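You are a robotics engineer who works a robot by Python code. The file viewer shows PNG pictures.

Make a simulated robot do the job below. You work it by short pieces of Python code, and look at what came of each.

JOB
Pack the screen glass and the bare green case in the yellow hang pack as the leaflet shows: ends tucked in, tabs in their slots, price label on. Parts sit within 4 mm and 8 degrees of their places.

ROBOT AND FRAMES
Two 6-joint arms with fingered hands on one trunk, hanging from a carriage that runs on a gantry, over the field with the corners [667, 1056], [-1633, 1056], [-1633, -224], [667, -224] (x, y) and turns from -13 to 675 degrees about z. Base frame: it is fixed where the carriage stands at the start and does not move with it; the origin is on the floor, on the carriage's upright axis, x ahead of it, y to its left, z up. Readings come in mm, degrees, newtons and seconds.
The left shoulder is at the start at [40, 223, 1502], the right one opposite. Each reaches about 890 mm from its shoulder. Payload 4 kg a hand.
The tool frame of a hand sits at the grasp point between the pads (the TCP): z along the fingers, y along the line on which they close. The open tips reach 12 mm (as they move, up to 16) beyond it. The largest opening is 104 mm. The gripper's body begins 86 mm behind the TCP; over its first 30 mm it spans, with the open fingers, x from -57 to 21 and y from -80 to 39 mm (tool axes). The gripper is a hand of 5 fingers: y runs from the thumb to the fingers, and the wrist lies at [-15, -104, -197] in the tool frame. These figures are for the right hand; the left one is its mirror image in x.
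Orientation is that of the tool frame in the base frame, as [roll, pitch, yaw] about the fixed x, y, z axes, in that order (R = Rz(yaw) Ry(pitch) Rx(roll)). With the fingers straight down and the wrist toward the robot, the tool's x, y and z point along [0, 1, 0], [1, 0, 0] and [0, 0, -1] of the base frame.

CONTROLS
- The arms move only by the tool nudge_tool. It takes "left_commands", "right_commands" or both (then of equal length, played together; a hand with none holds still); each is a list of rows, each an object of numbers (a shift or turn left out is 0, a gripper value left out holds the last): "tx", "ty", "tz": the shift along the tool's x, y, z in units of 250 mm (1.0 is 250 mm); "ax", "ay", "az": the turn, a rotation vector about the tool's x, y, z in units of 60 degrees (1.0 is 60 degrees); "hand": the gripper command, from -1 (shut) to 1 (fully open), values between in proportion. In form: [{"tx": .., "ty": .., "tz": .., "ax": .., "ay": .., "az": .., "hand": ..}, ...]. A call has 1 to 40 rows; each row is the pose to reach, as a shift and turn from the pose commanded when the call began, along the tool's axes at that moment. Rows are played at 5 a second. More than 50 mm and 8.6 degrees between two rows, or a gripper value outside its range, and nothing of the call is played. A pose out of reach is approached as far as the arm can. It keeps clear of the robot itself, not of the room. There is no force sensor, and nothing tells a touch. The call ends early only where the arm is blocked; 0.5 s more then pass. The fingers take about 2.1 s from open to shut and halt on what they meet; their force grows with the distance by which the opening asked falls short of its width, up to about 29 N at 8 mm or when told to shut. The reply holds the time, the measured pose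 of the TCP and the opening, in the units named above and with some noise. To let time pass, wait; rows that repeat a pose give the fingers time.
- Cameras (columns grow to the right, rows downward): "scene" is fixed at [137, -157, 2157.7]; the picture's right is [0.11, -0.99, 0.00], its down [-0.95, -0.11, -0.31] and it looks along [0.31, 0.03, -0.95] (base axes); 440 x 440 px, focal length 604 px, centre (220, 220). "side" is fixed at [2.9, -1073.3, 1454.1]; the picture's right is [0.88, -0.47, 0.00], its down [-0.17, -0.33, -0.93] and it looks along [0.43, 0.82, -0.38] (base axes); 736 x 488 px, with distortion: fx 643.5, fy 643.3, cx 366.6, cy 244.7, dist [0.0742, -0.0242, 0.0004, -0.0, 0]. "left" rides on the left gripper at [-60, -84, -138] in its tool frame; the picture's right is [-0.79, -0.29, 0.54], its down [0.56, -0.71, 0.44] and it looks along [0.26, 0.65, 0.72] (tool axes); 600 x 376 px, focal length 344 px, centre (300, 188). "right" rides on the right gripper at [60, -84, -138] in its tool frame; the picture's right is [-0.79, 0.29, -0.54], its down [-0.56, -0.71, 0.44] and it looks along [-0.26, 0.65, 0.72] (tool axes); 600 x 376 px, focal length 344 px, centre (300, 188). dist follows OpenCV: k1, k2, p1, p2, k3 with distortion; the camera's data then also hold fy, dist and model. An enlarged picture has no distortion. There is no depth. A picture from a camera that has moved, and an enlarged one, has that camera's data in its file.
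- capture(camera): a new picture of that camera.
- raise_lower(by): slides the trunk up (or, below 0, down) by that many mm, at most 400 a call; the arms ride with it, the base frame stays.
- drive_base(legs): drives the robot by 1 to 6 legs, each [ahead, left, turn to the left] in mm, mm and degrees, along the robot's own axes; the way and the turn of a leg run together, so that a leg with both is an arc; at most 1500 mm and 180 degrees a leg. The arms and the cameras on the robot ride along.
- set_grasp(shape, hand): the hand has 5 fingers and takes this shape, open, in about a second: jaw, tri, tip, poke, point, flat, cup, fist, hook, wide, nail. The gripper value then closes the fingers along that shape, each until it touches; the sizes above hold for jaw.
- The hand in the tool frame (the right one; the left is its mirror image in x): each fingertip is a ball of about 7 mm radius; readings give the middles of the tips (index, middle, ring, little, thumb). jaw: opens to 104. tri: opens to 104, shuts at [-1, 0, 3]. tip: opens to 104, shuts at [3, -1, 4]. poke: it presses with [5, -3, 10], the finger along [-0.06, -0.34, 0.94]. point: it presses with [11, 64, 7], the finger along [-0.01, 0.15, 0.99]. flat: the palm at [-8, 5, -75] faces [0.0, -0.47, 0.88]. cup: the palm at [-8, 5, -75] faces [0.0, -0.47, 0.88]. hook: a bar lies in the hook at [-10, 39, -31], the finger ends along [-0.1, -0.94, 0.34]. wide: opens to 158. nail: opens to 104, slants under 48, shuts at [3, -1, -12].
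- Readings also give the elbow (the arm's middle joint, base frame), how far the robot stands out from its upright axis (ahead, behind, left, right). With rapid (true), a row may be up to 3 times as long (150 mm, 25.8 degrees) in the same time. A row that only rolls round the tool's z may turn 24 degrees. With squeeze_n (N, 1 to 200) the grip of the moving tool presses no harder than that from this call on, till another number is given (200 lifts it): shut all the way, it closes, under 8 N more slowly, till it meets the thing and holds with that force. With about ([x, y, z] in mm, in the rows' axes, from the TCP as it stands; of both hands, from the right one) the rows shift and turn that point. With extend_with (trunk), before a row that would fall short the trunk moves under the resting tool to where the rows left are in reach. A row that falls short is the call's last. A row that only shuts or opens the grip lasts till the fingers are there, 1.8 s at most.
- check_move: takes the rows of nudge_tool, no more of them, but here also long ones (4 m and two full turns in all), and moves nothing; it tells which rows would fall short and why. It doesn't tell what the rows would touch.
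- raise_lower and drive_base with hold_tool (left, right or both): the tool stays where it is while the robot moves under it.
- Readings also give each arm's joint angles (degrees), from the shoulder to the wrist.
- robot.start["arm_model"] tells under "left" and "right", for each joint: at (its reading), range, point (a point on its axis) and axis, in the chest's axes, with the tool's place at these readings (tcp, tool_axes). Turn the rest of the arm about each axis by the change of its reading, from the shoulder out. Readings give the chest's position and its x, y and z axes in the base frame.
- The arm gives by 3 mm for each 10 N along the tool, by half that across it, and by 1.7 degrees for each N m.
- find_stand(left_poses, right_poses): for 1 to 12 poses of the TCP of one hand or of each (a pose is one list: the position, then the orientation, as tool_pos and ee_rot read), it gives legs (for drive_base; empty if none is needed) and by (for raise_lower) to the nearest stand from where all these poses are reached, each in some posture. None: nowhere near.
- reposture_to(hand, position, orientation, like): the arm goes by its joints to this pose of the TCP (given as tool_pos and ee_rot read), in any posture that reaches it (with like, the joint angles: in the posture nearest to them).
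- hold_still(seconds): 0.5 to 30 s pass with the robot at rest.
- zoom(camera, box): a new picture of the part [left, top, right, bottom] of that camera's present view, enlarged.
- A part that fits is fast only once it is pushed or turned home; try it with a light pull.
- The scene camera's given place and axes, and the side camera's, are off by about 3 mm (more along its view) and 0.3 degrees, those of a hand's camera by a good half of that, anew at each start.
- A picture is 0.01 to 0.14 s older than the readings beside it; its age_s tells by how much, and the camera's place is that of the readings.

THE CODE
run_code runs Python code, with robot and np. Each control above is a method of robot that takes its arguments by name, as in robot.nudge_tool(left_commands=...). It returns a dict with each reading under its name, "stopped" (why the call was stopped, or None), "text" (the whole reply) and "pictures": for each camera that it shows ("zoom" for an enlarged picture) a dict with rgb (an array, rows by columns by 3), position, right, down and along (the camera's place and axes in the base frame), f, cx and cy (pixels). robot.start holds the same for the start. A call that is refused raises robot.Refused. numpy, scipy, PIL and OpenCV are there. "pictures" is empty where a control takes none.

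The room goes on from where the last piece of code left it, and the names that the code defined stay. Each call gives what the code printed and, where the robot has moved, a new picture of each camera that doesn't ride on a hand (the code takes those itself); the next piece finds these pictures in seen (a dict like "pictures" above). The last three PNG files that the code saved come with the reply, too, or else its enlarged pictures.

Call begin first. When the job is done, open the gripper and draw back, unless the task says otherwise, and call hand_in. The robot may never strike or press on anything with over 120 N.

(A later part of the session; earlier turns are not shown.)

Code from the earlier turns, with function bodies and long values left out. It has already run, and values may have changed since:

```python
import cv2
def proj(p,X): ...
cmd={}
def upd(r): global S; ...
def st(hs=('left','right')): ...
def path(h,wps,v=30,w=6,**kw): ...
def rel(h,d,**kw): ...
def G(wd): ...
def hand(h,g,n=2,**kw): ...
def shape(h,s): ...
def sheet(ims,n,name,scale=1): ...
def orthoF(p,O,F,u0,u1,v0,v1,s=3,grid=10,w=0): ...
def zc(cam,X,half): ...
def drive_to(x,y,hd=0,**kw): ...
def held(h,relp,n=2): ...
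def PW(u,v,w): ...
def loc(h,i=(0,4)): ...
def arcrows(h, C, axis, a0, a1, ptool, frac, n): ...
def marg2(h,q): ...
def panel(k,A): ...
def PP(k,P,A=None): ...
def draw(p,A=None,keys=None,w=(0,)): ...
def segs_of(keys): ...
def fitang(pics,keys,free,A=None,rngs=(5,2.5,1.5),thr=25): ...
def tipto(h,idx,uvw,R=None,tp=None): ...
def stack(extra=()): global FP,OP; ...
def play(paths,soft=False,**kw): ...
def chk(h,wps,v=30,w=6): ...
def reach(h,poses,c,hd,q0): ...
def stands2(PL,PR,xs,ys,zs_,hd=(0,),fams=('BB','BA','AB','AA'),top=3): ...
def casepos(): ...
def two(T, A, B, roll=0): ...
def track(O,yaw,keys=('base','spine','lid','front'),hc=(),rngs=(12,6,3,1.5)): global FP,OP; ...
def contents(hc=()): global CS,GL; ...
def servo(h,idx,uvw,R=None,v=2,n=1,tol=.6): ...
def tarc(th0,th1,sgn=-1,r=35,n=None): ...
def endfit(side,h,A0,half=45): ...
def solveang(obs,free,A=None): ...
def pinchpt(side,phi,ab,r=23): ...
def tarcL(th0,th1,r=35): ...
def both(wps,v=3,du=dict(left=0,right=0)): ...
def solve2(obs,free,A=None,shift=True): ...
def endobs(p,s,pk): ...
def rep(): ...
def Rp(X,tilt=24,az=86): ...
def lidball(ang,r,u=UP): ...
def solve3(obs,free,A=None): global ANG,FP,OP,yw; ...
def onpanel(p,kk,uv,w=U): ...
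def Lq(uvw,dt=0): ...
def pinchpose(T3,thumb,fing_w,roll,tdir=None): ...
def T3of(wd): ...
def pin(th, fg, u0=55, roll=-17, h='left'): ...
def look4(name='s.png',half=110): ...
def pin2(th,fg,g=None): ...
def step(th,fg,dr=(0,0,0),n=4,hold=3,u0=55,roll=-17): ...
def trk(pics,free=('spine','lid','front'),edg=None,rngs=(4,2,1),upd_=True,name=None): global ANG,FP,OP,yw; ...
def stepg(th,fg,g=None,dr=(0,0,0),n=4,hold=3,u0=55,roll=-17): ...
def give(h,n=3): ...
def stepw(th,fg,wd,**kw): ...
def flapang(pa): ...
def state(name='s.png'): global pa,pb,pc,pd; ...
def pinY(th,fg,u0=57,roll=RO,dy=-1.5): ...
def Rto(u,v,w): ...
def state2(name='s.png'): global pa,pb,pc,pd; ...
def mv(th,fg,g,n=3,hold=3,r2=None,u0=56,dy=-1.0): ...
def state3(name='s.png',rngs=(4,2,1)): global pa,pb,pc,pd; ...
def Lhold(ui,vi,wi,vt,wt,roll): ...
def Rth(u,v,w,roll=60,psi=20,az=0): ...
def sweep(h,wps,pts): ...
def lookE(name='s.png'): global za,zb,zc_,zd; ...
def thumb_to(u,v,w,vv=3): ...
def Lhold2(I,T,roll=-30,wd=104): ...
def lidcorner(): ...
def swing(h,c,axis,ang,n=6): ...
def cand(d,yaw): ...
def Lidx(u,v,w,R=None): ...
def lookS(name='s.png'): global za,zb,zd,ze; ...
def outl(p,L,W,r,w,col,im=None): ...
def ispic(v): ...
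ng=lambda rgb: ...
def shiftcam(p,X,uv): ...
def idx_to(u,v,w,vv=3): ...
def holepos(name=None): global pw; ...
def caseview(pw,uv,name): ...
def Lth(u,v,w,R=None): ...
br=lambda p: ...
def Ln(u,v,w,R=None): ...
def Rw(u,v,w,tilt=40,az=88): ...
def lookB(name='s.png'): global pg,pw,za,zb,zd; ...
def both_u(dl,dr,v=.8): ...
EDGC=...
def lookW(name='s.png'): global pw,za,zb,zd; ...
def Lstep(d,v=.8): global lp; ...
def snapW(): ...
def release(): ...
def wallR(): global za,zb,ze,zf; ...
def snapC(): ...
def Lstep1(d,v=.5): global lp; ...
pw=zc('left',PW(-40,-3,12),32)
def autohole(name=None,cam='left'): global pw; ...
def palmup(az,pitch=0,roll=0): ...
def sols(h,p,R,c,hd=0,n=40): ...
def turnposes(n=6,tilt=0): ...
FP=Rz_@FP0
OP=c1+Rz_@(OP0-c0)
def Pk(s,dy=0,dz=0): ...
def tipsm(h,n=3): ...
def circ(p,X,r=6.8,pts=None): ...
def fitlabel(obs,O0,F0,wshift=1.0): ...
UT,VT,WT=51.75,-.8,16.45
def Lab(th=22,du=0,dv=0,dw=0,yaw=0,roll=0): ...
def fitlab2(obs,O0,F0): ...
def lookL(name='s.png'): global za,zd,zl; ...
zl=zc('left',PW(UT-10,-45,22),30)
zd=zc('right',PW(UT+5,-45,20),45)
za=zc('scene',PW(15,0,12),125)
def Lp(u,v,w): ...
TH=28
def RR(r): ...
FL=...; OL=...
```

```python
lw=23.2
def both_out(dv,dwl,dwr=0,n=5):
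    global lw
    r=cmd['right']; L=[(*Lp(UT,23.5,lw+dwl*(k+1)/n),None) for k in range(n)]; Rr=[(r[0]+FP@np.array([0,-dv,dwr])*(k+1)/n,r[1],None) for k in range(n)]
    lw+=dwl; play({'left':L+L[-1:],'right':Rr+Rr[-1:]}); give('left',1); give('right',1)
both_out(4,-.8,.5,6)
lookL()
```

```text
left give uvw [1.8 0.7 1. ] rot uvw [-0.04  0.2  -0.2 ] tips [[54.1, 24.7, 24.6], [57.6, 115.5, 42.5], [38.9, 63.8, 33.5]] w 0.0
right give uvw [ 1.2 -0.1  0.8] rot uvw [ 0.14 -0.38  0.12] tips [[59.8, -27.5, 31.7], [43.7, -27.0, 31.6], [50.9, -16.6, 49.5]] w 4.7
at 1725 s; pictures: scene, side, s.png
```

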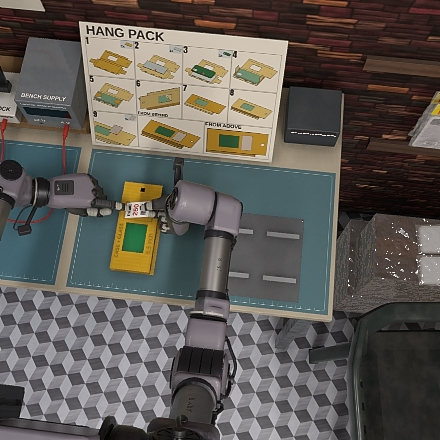

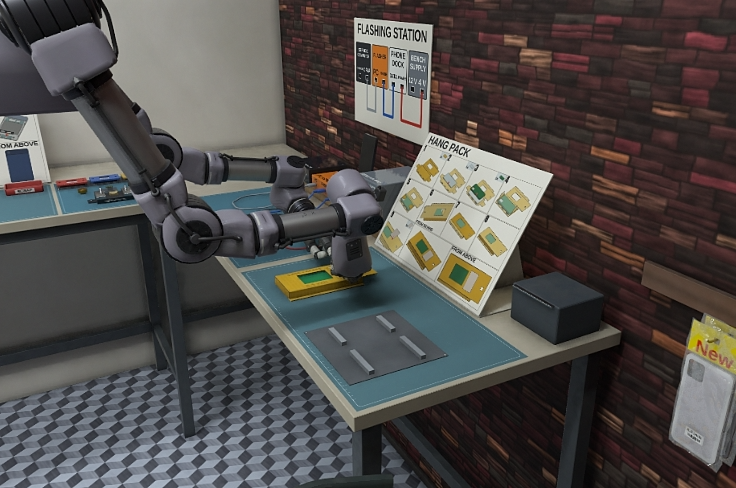

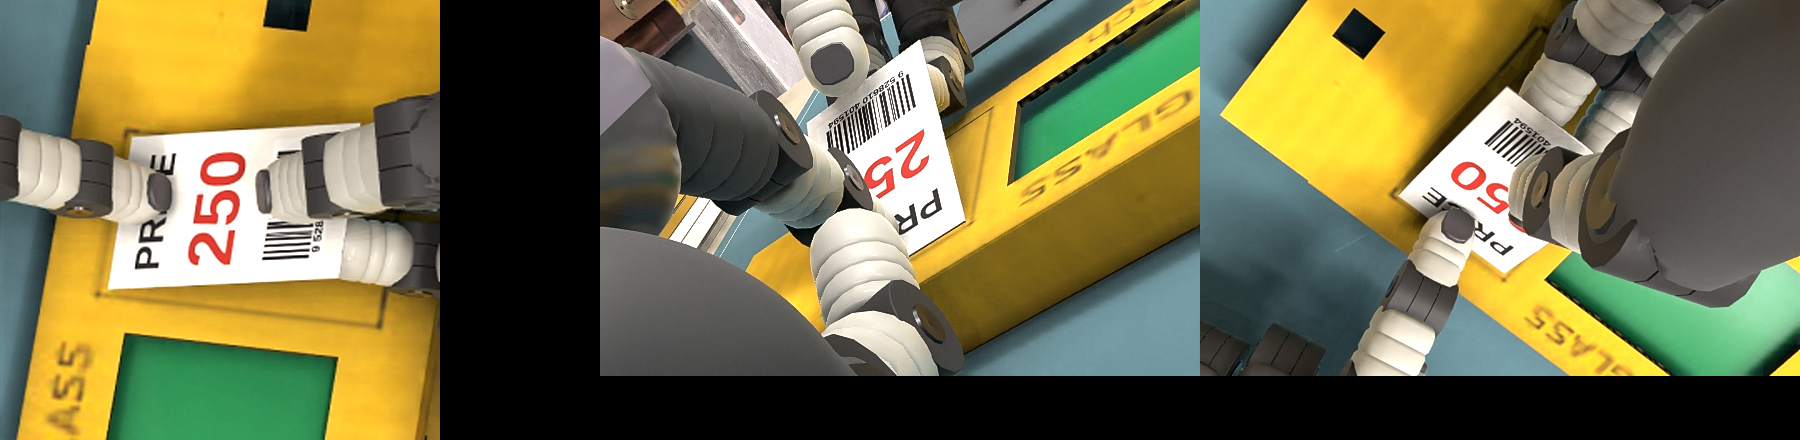

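```python
OL,FL=fitlab2([(za,[0,1,3,2,4,5,7],[[109,289],[134,136],[339,278],[359,123],[97,296],[126,130],[379,327]]),(zl,[0,3,4,7],[[365,221],[321,39],[374,227],[392,107]]),(zd,[0,1,2,4,5],[[308,273],[201,192],[307,86],[308,282],[192,196]])],OL,FL)
```

```text
res 3.1 shifts [-0.2  0.6 -0.5 -0.7 -3.4 -0.   0.5  2.  -0.8]
[[ 34.   28.3  16.7]
 [ 70.   28.8  16.7]
 [ 70.8 -25.4  41.7]
 [ 34.8 -25.9  41.7]]
far edge off [ 0.3 -0.5  0.2] yaw 0.8 roll 0.0 tilt 24.8
at 1725 s; pictures: none, as the robot has not moved
```

```python
both_out(5,-1.6,0,6); lookL('t.png')
both_out(9,-1.0,0,8); lookL()
```

```text
left give uvw [1.7 1.  1.7] rot uvw [-0.16  0.28 -0.3 ] tips [[53.9, 25.0, 23.9], [57.7, 115.9, 41.5], [38.9, 64.2, 32.6]] w 0.0
right give uvw [ 0.2 -0.4 -0.9] rot uvw [ 0.14 -0.38  0.12] tips [[58.8, -32.8, 30.0], [42.8, -32.3, 29.9], [49.9, -21.9, 47.8]] w 4.7
left give uvw [ 2.4 -0.7  0.4] rot uvw [ 0.04  0.31 -0.3 ] tips [[54.7, 23.3, 20.8], [58.4, 114.0, 39.3], [39.6, 62.4, 30.3]] w 95.8
right give uvw [ 2.3 -1.6  0.1] rot uvw [ 0.14 -0.38  0.12] tips [[60.9, -43.0, 31.0], [45.2, -43.1, 28.5], [52.1, -31.9, 49.7]] w 6.9
at 1731 s; pictures: scene, side, t.png, s.png
```

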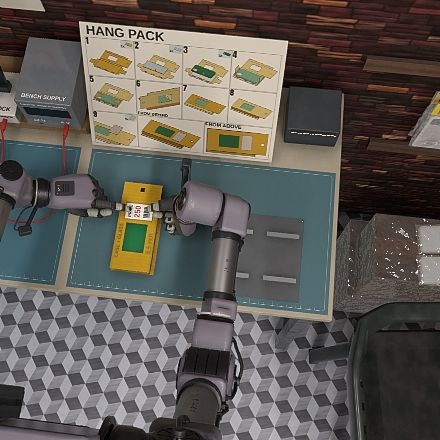

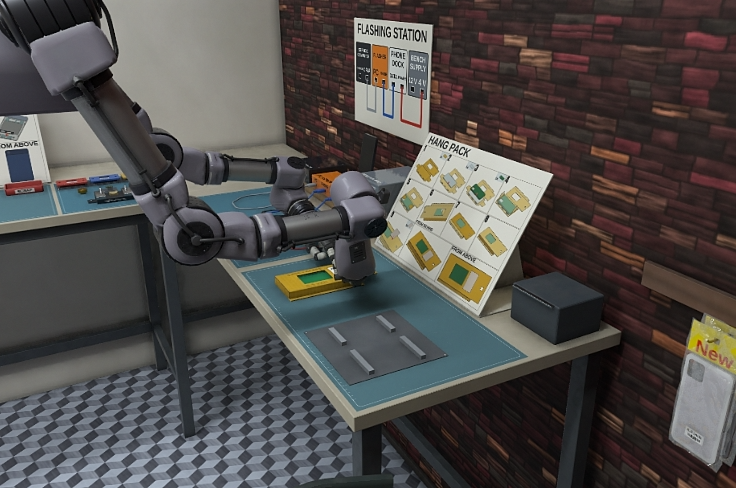

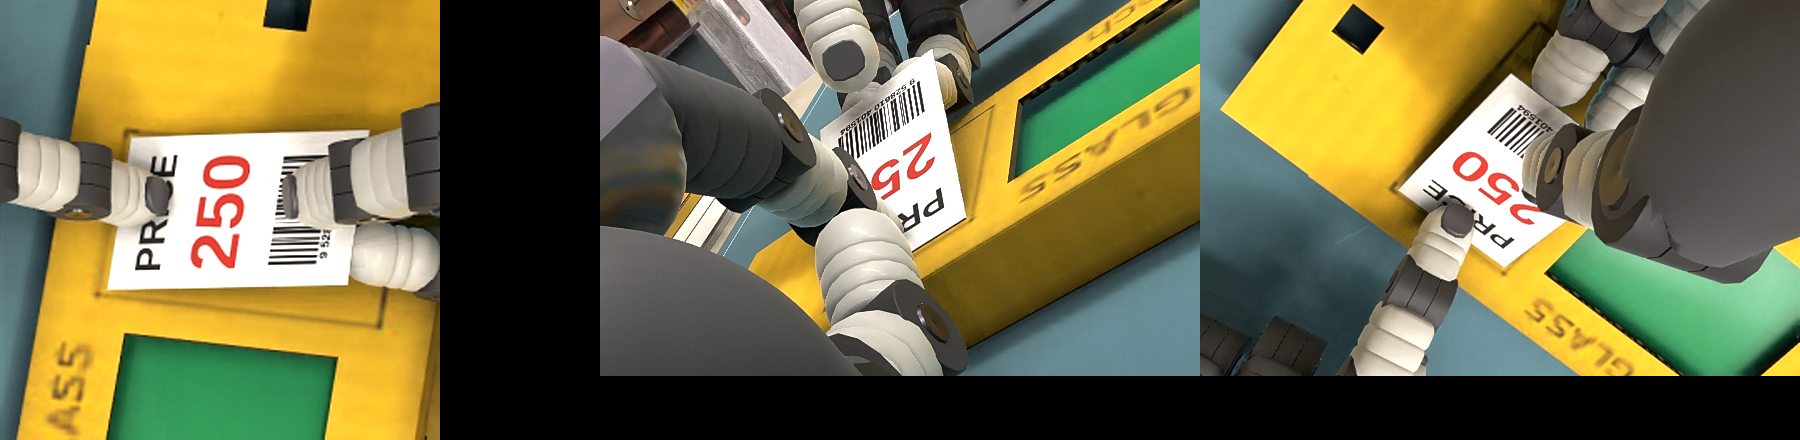

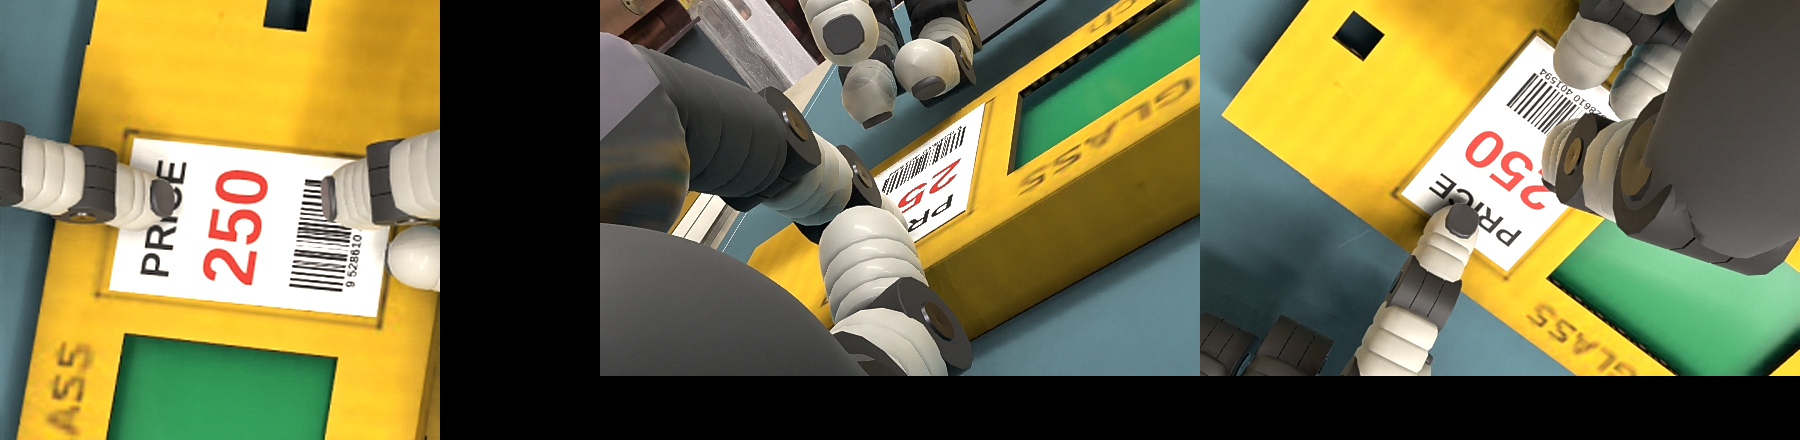

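```python
rel('right',FP@np.array([0,-20,10.]),v=4); 
wr_=[(cmd['right'][0]+[0,-110,90],palmup(80,30),None)]
assert chk('right',wr_); path('right',wr_,v=15)
path('left',[(*Lp(UT,23.5,17.5),None)],v=.6); give('left',2)
path('left',[(*Lp(UT,23.5,30),None)],v=3)
path('left',[(*Lp(UT-1,0,30),None)],v=5)
path('left',[(*Lp(UT-1,0,22),None)],v=1.5)
for w in (19,17,15.5):
    path('left',[(*Lp(UT-1,0,w),None)],v=.6); give('left',2)
X=PW(UT,0,17); za=zc('scene',X,48); zb=zc('side',X,48); zd=zc('right',X,48); sheet([br(za),br(zb),br(zd)],3,'s.png')
```

```text
right margin 11.9 end q [  22.   21.    0.   80. -137.   99.  -80.]
left give uvw [ 1.  -1.3  2.4] rot uvw [-0.21  0.27 -0.15] tips [[53.6, 22.5, 20.3], [56.9, 113.6, 38.8], [38.3, 61.9, 30.0]] w 0.0
left give uvw [1.4 0.6 0.6] rot uvw [-0.23  0.16 -0.2 ] tips [[51.4, 2.0, 20.9], [56.2, 92.0, 38.5], [37.5, 40.3, 29.7]] w 95.8
left give uvw [1.4 0.1 3. ] rot uvw [-0.4   0.23 -0.2 ] tips [[53.0, 1.2, 19.6], [56.3, 91.7, 38.8], [37.6, 39.9, 30.2]] w 0.0
left give uvw [ 1.8 -0.3  3. ] rot uvw [-0.64  0.13 -0.25] tips [[51.7, -0.6, 20.7], [56.7, 91.4, 37.2], [37.9, 39.7, 28.7]] w 0.0
at 1747 s; pictures: scene, side
```

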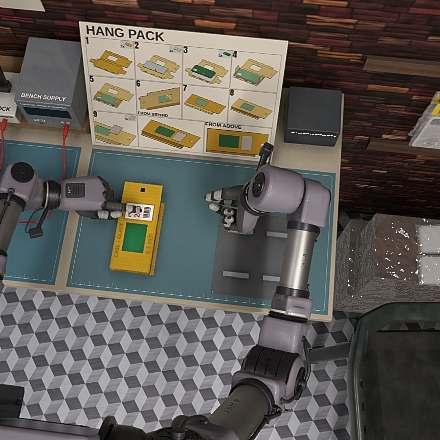

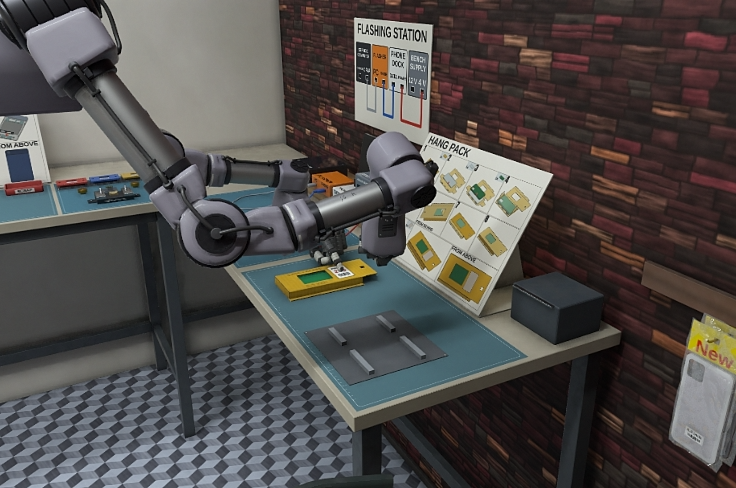

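```python
path('left',[(*Lp(UT-1,0,14.3),None)],v=.5); give('left',5)
zb0=zc('side',PW(UT,-5,14),40)
path('left',[(*Lp(UT-1,0,30),None)],v=3)
wl=[(*Lp(UT-1,-18,30),None),(*Lp(UT-1,-18,22),None)]
assert chk('left',wl)
path('left',wl[:1],v=5); path('left',wl[1:],v=1.5); path('left',[(*Lp(UT-1,-18,16),None)],v=.6); give('left',4)
path('left',[(*Lp(UT-1,-18,32),None)],v=3); path('left',[(*Lp(UT-1,50,60),None)],v=10)
X=PW(UT,0,17); za=zc('scene',X,45); zb=zc('side',X,45); zd=zc('right',X,48); sheet([br(zb0),br(zb),br(za),br(zd)],2,'s.png')
```

```text
left give uvw [ 2.5 -1.3  4. ] rot uvw [-0.92  0.12 -0.22] tips [[53.7, -0.7, 20.1], [57.3, 90.7, 36.8], [38.6, 38.9, 28.6]] w 95.9
left margin 4.3 end q [ 25.  -6.   0.  56.  60. -72. -92.]
left give uvw [ 2.1 -0.9  5.8] rot uvw [-0.27  0.35 -0.2 ] tips [[53.5, -17.9, 22.6], [57.1, 72.5, 40.7], [39.1, 20.2, 31.6]] w 95.9
at 1763 s; pictures: scene, side, s.png
```

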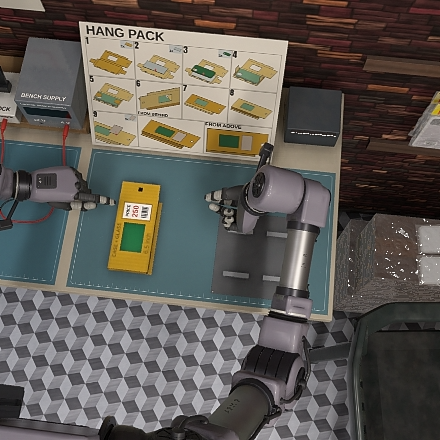

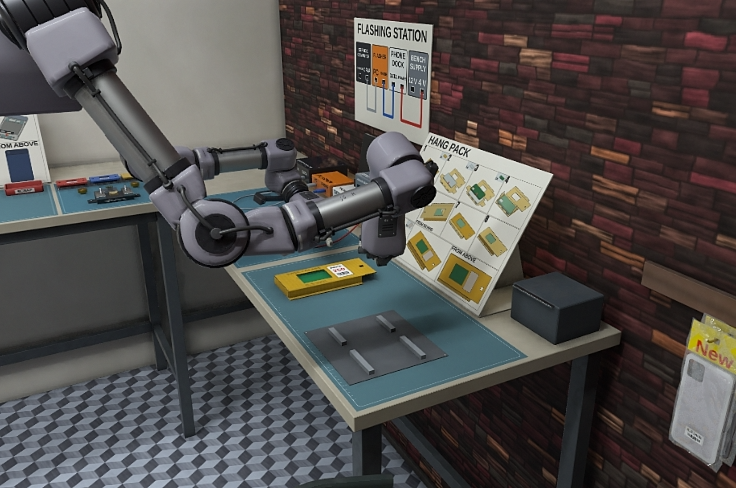

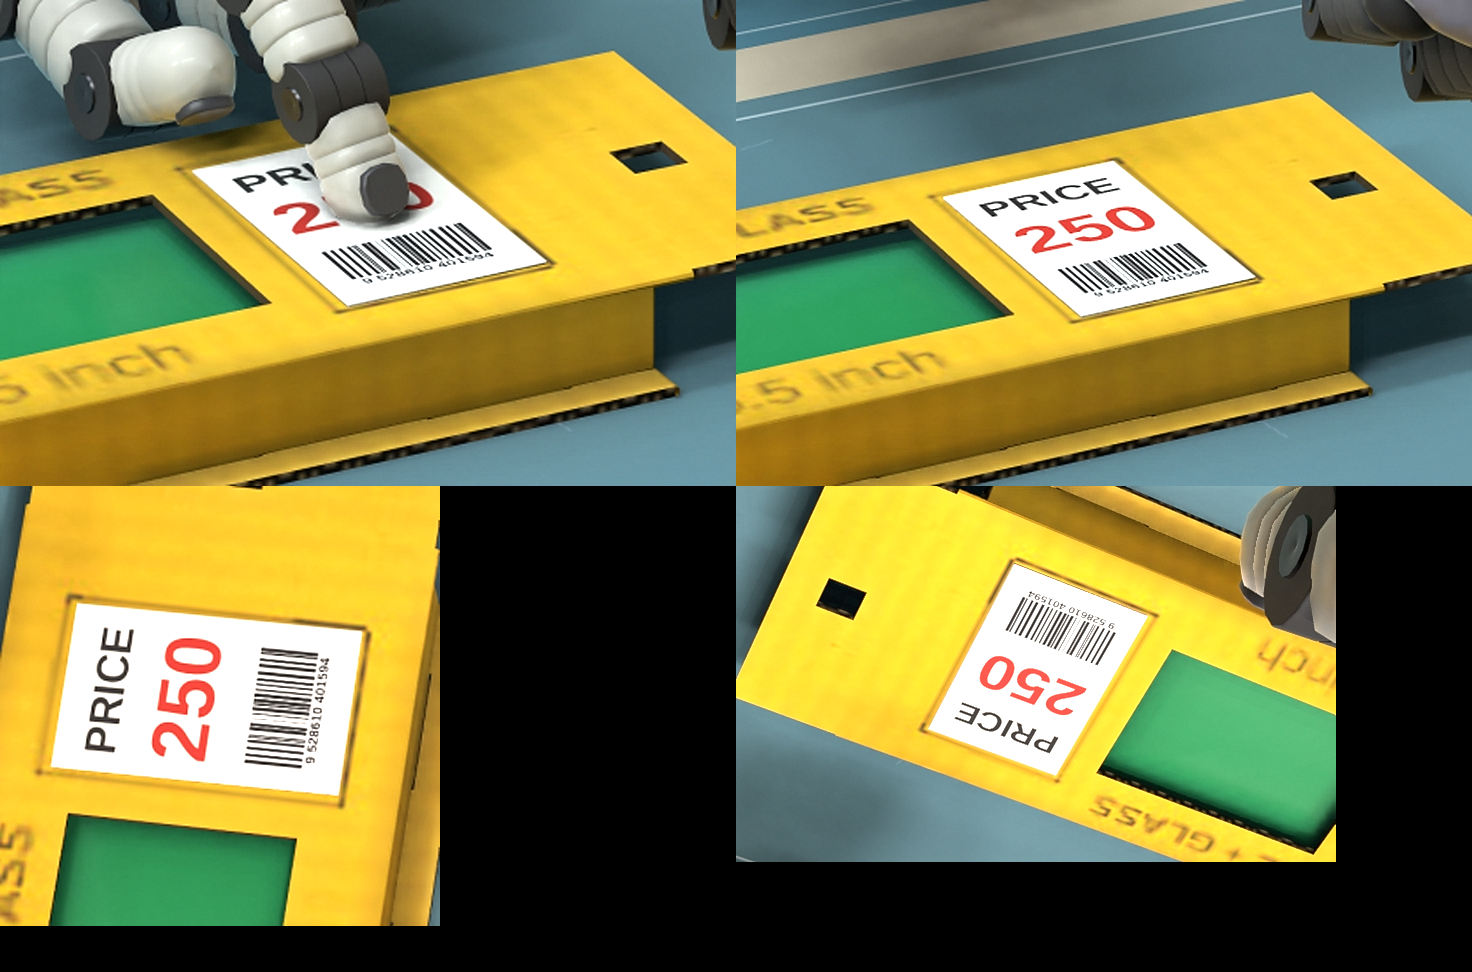

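```python
za=zc('scene',PW(15,0,12),125); zb=zc('side',PW(15,0,10),115); trk([za,zb],free=(),edg=EDGC); trk([za,zb],free=(),edg=EDGC)
def labview(name=None):
    za=zc('scene',PW(15,0,12),125); zb=zc('side',PW(15,0,10),115); trk([za,zb],free=(),edg=EDGC)
    z=zc('scene',PW(UT,0,17),42); im=orthoF(z,OP,FP,25,80,-40,38,s=8,grid=0,w=16.6)
    m=(im[...,2].astype(float)>.62*im[...,0])&(im[...,0]>110)&(np.abs(im[...,0].astype(int)-im[...,1])<45); m=cv2.morphologyEx(m.astype(np.uint8),cv2.MORPH_CLOSE,np.ones((5,5),np.uint8))
    cs,_=cv2.findContours(m,cv2.RETR_EXTERNAL,cv2.CHAIN_APPROX_NONE); (cx,cy),(a,b),an=cv2.minAreaRect(max(cs,key=cv2.contourArea))
    print('label centre',round(25+(cx+.5)/8,2),round(38-(cy+.5)/8,2),'size',round(a/8,1),round(b/8,1),'angle',round(an,1)); return im
I0=labview()
path('left',[(*Lp(UT-1,12,30),None)],v=8); path('left',[(*Lp(UT-1,12,22),None)],v=1.5); path('left',[(*Lp(UT-1,12,19),None)],v=.5); give('left',2)
path('left',[(*Lp(UT-6,12,19),None)],v=.6); give('left',2)
path('left',[(*Lp(UT-6,12,32),None)],v=3); path('left',[(*Lp(UT-1,60,60),None)],v=10)
I1=labview(); sheet([I0,I1],2,'s.png')
```

```text
[493.3  78.  863.4] -0.1 {} n 107 med 0.37
[493.4  75.2 863.4] -0.2 {} n 102 med 0.39
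[493.3  64.8 863.4] -0.2 {} n 96 med 0.38
label centre 52.44 13.87 size 48.6 36.2 angle 89.3
left give uvw [ 1.5 -0.   1.3] rot uvw [-0.28 -0.11 -0.05] tips [[53.1, 11.9, 21.0], [56.0, 103.4, 39.2], [39.4, 51.2, 30.4]] w 0.1
left give uvw [ 1.2 -0.2  1.1] rot uvw [-0.29 -0.06 -0.  ] tips [[47.8, 11.6, 20.8], [50.7, 103.2, 39.0], [34.1, 51.0, 30.3]] w 96.1
[490.8  74.  863.4] -0.4 {} n 78 med 0.37
label centre 52.05 9.47 size 57.5 36.2 angle 89.2
at 1775 s; pictures: scene, side, s.png
```

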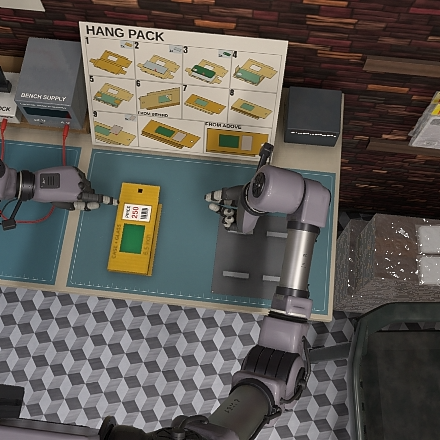

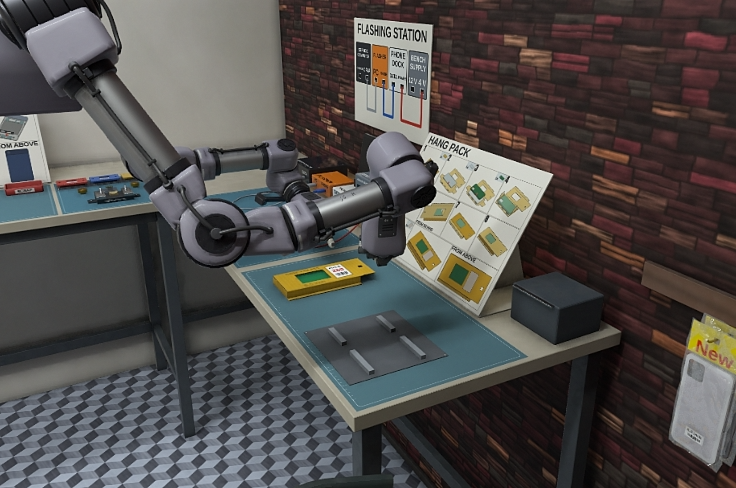

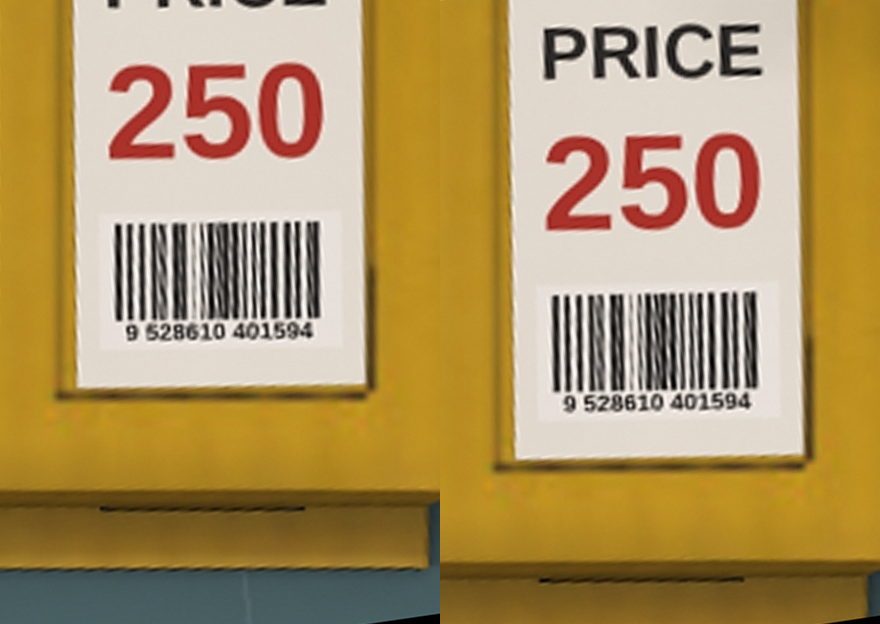

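```python
OP=np.array([490.8,85.0,863.4])
I1=labview(); I1=labview()
za=zc('scene',PW(15,0,12),125); zb=zc('side',PW(15,0,10),115)
sheet([I1,za['rgb'],zb['rgb']],3,'s.png')
```

```text
[490.4  86.3 863.4] -0.0 {} n 248 med 0.11
label centre 52.46 -1.7 size 60.3 36.2 angle 89.5
[490.4  86.3 863.4] -0.0 {} n 249 med 0.11
label centre 52.46 -1.75 size 60.3 36.2 angle 89.5
at 1775 s; pictures: none, as the robot has not moved
```

```python
wl=[(*Lp(UT-30,140,150),None)]
assert chk('left',wl); path('left',wl,v=20)
Rv=palmup(108,15); pv=PW(-41,-15,11.5)-Rv@np.array([20,32,95.]); print(pv)
wr_=[(pv+[0,-10,40],Rv,None),(pv,Rv,None)]
assert chk('right',wr_); path('right',wr_,v=12,w=4)
H=autohole(cam='right'); print((pw['position']-OP)@FP)
sheet([H,br(pw)],2,'s.png',1.3)
```

```text
left margin 13.3 end q [ 14.  16.   0.  93.  78. -87. -70.]
[456.2  -14.24 930.4 ]
right margin 10.4 end q [  17.   14.    0.   67. -132.  100. -113.]
shift [-0.2  2.   0. ]
[  59.63 -188.12  184.55]
at 1780 s; pictures: scene, side, s.png
```

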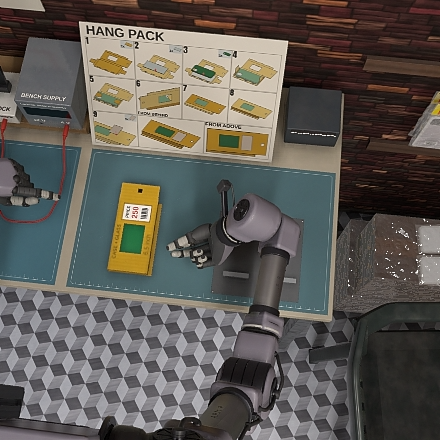

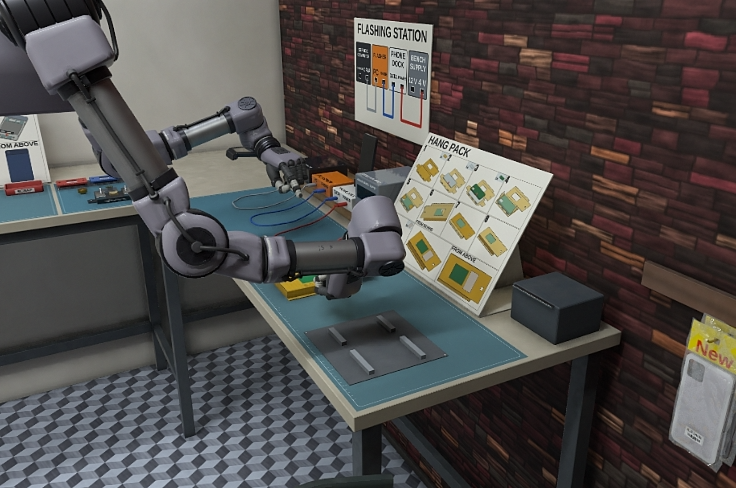

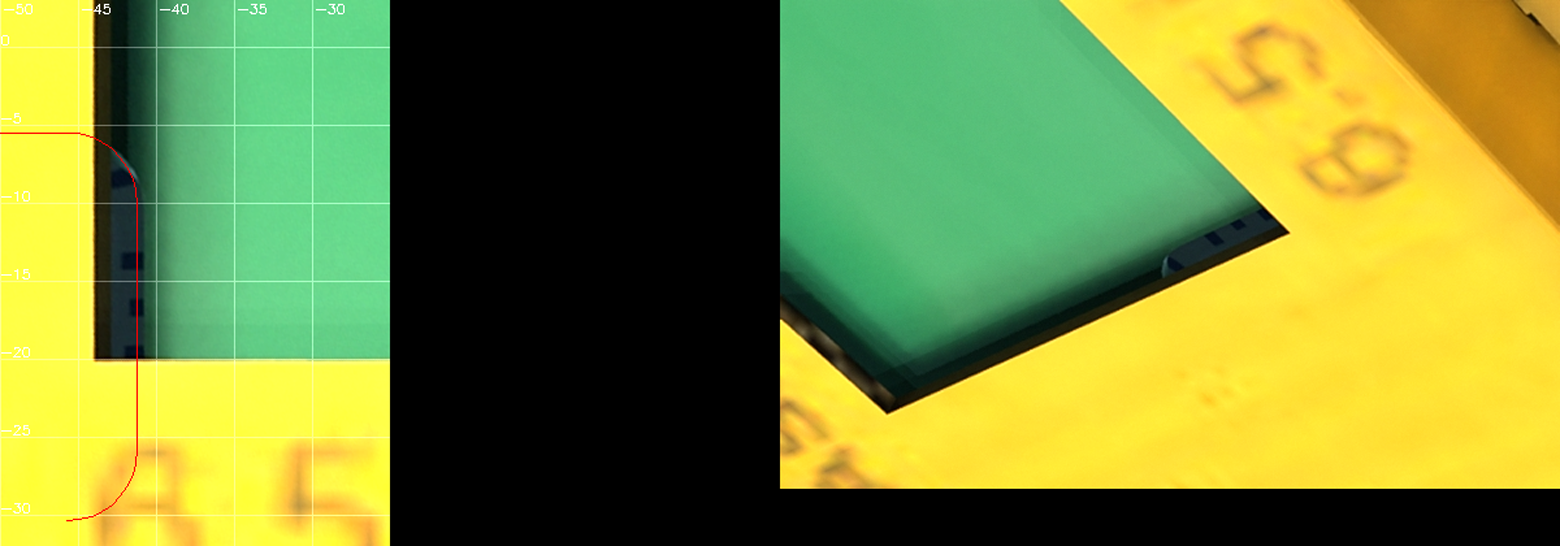

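```python
Rv=palmup(88,4); pv=PW(50,-105,72)
wr_=[(cmd['right'][0]+[0,-10,20],None,None),(pv,Rv,None)]
assert chk('right',wr_); path('right',wr_,v=12,w=4)
zd=zc('right',PW(84,-38,7),13); zd2=zc('right',PW(60,-44,3),30); print((zd['position']-OP)@FP)
zb=zc('side',PW(-83,-30,8),25); za=zc('scene',PW(-83,0,8),45)
im=np.ascontiguousarray(br(zd))
for a in (70,80,90,100):
    d=np.array([np.cos(np.radians(a)),0,np.sin(np.radians(a))]); uv=proj(zd,np.array([PW(83.6,-40.5,0),PW(*(np.array([83.6,-40.5,0])+13*d))])); print(a,(uv[1]-uv[0]).round(0),np.degrees(np.arctan2(*(uv[1]-uv[0])[::-1])).round(1))
sheet([im,br(zd2),br(zb),br(za)],2,'s.png')
```

```text
right margin 12.8 end q [  23.   14.    0.   50. -118.   85. -107.]
[ 108.49 -239.28  165.95]
70 [-121.   85.] 145.1
80 [-98. 108.] 132.2
90 [-71. 127.] 119.1
100 [-42. 143.] 106.4
at 1782 s; pictures: scene, side, s.png
```

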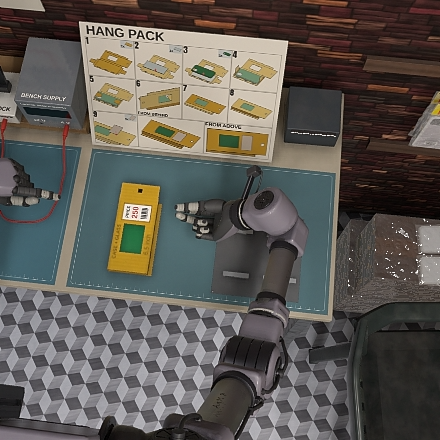

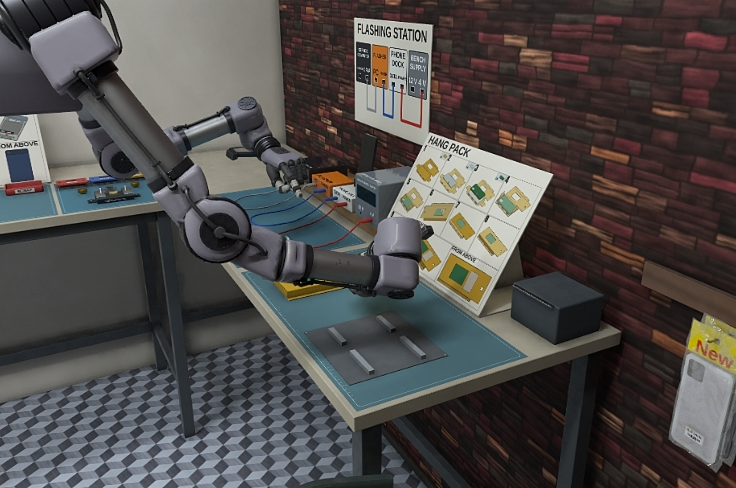

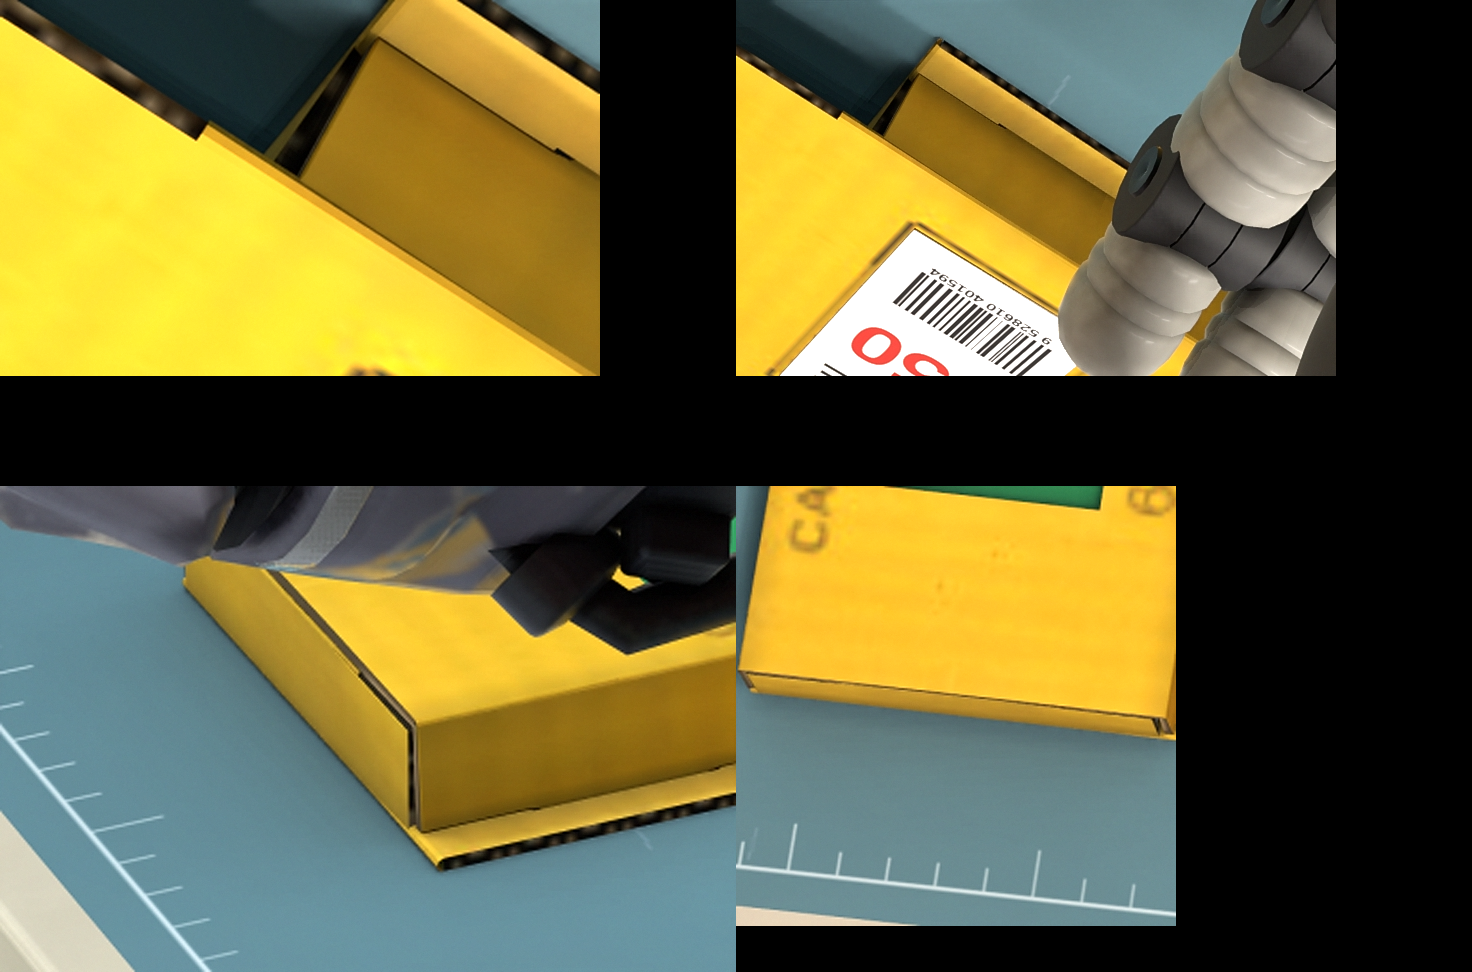

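```python
wr_=[(cmd['right'][0]+[0,-30,70],palmup(80,10),None),(np.array([500,-150,1110.]),palmup(50,10),None)]
assert chk('right',wr_); path('right',wr_,v=20,w=5)
wl=[(cmd['left'][0]+[-30,20,110],None,None)]
assert chk('left',wl); path('left',wl,v=20)
shape('left','jaw'); shape('right','jaw')
drive_to(-160,120,0); upd(robot.hold_still(seconds=3)); st()
I1=labview()
za=zc('scene',PW(15,0,12),125); zb=zc('side',PW(15,0,10),100); zt=zc('side',PW(-45,-45,4),35); zu=zc('side',PW(45,-45,4),35)
sheet([za['rgb'],zb['rgb'],br(zt),br(zu)],2,'s.png')
sheet([robot.start['pictures']['scene']['rgb'],robot.start['pictures']['side']['rgb']],2,'t.png')
```

```text
right margin 26.4 end q [  -1.   49.    0.  105. -102.   66.  -44.]
left margin 27.9 end q [ 12.  28.   0. 113.  88. -85. -51.]
base [-163.6, 120.9, -0.6] [-164.7, 121.1, 1418.8]
left t 1793.5 p [ 302.1  303.5 1096.8] rpy [152.9   0.   10.8] w 104.0 err [-0.4  0.   0.1] [-0.02  0.1  -0.  ] q [ 12.  28.   0. 112.  88. -86. -52.]
right t 1793.5 p [ 315.6 -150.7 1109. ] rpy [-99.9  -0.1 -40.2] w 94.5 err [-0.3  0.   0.1] [-0.   0.   0.1] q [  -1.   49.    0.  104. -102.   65.  -44.]
[490.5  86.3 863.4] -0.0 {} n 251 med 0.12
label centre 52.4 -1.77 size 60.3 36.2 angle 89.4
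at 1794 s; pictures: scene, side, s.png, t.png
```

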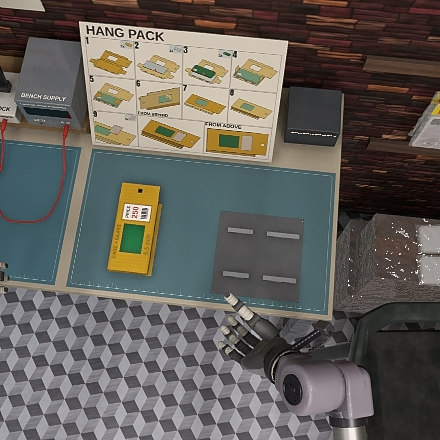

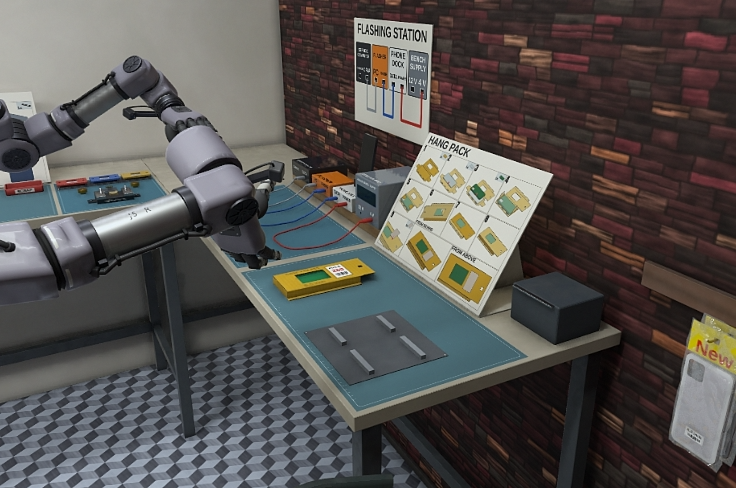

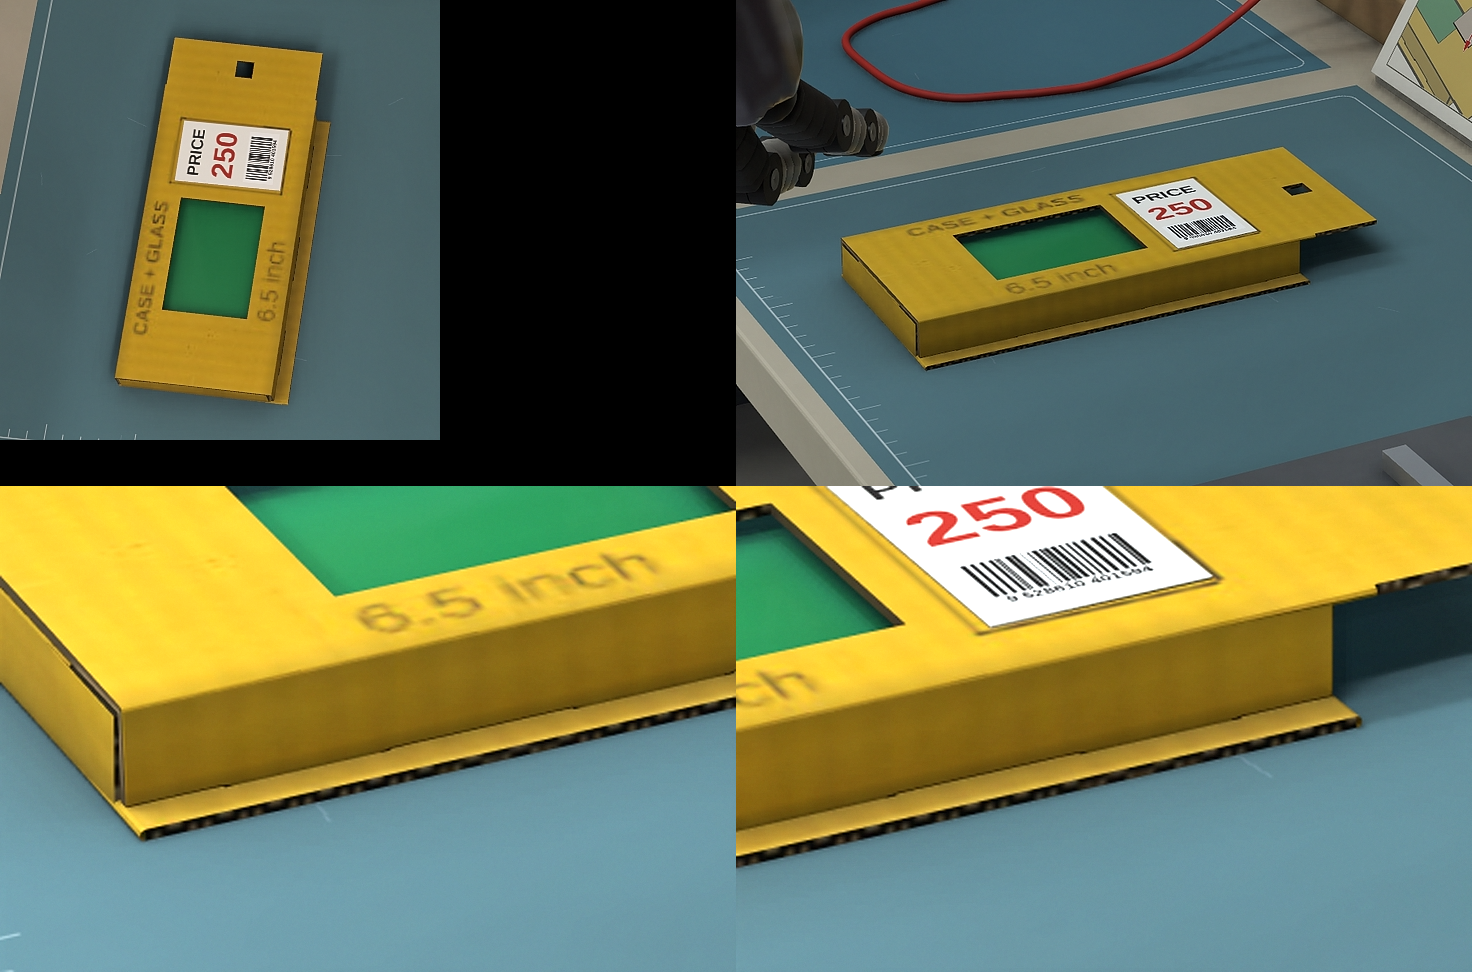

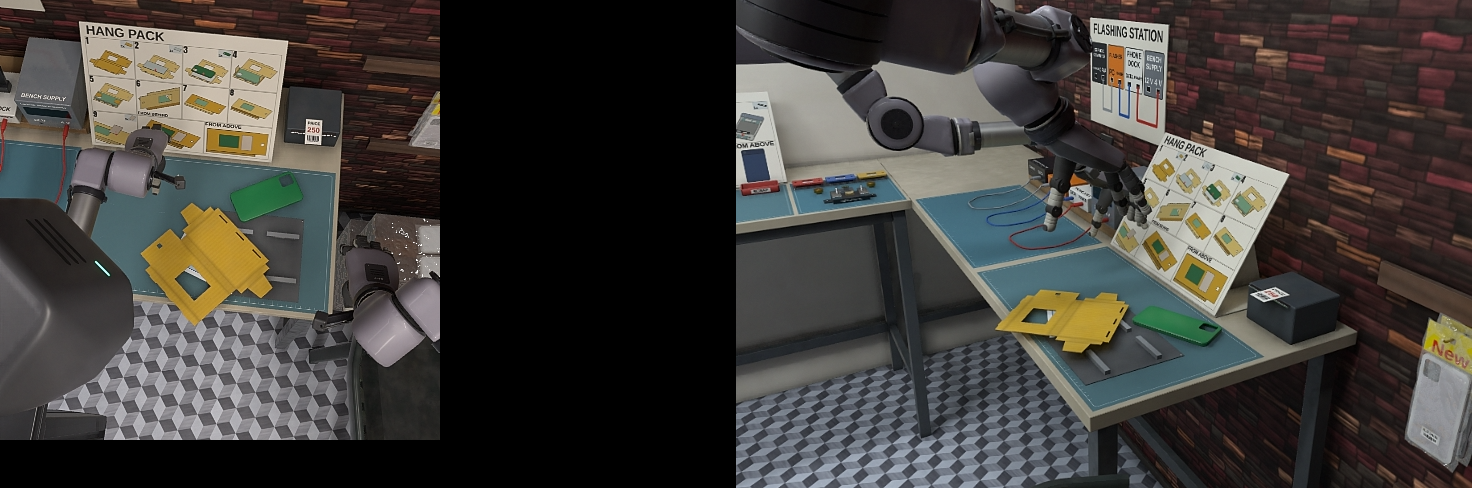

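```python
upd(robot.hold_still(seconds=10))
za=zc('scene',PW(15,0,12),125); zb=zc('side',PW(15,0,10),115)
trk([za,zb],free=('spine','lid','front'),edg=EDGC,upd_=False)
zs_=zc('scene',PW(0,-45,3),70); ze=zc('side',PW(-83,-42,8),9)
sheet([br(zs_),br(ze)],2,'s.png',1.4)
```

```text
[490.5  86.3 863.4] -0.0 {'spine': 92.2, 'lid': 87.9, 'front': 93.0} n 254 med 0.11
at 1807 s; pictures: scene, side
```

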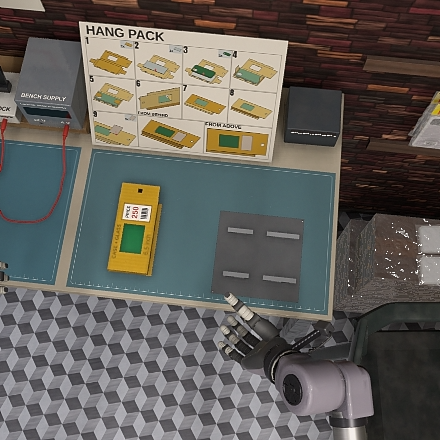

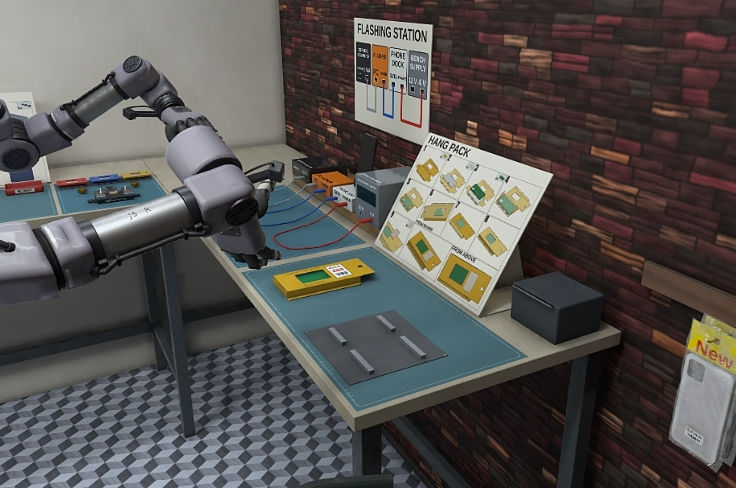

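Request:
hand_in()

```text
Handed in.
```

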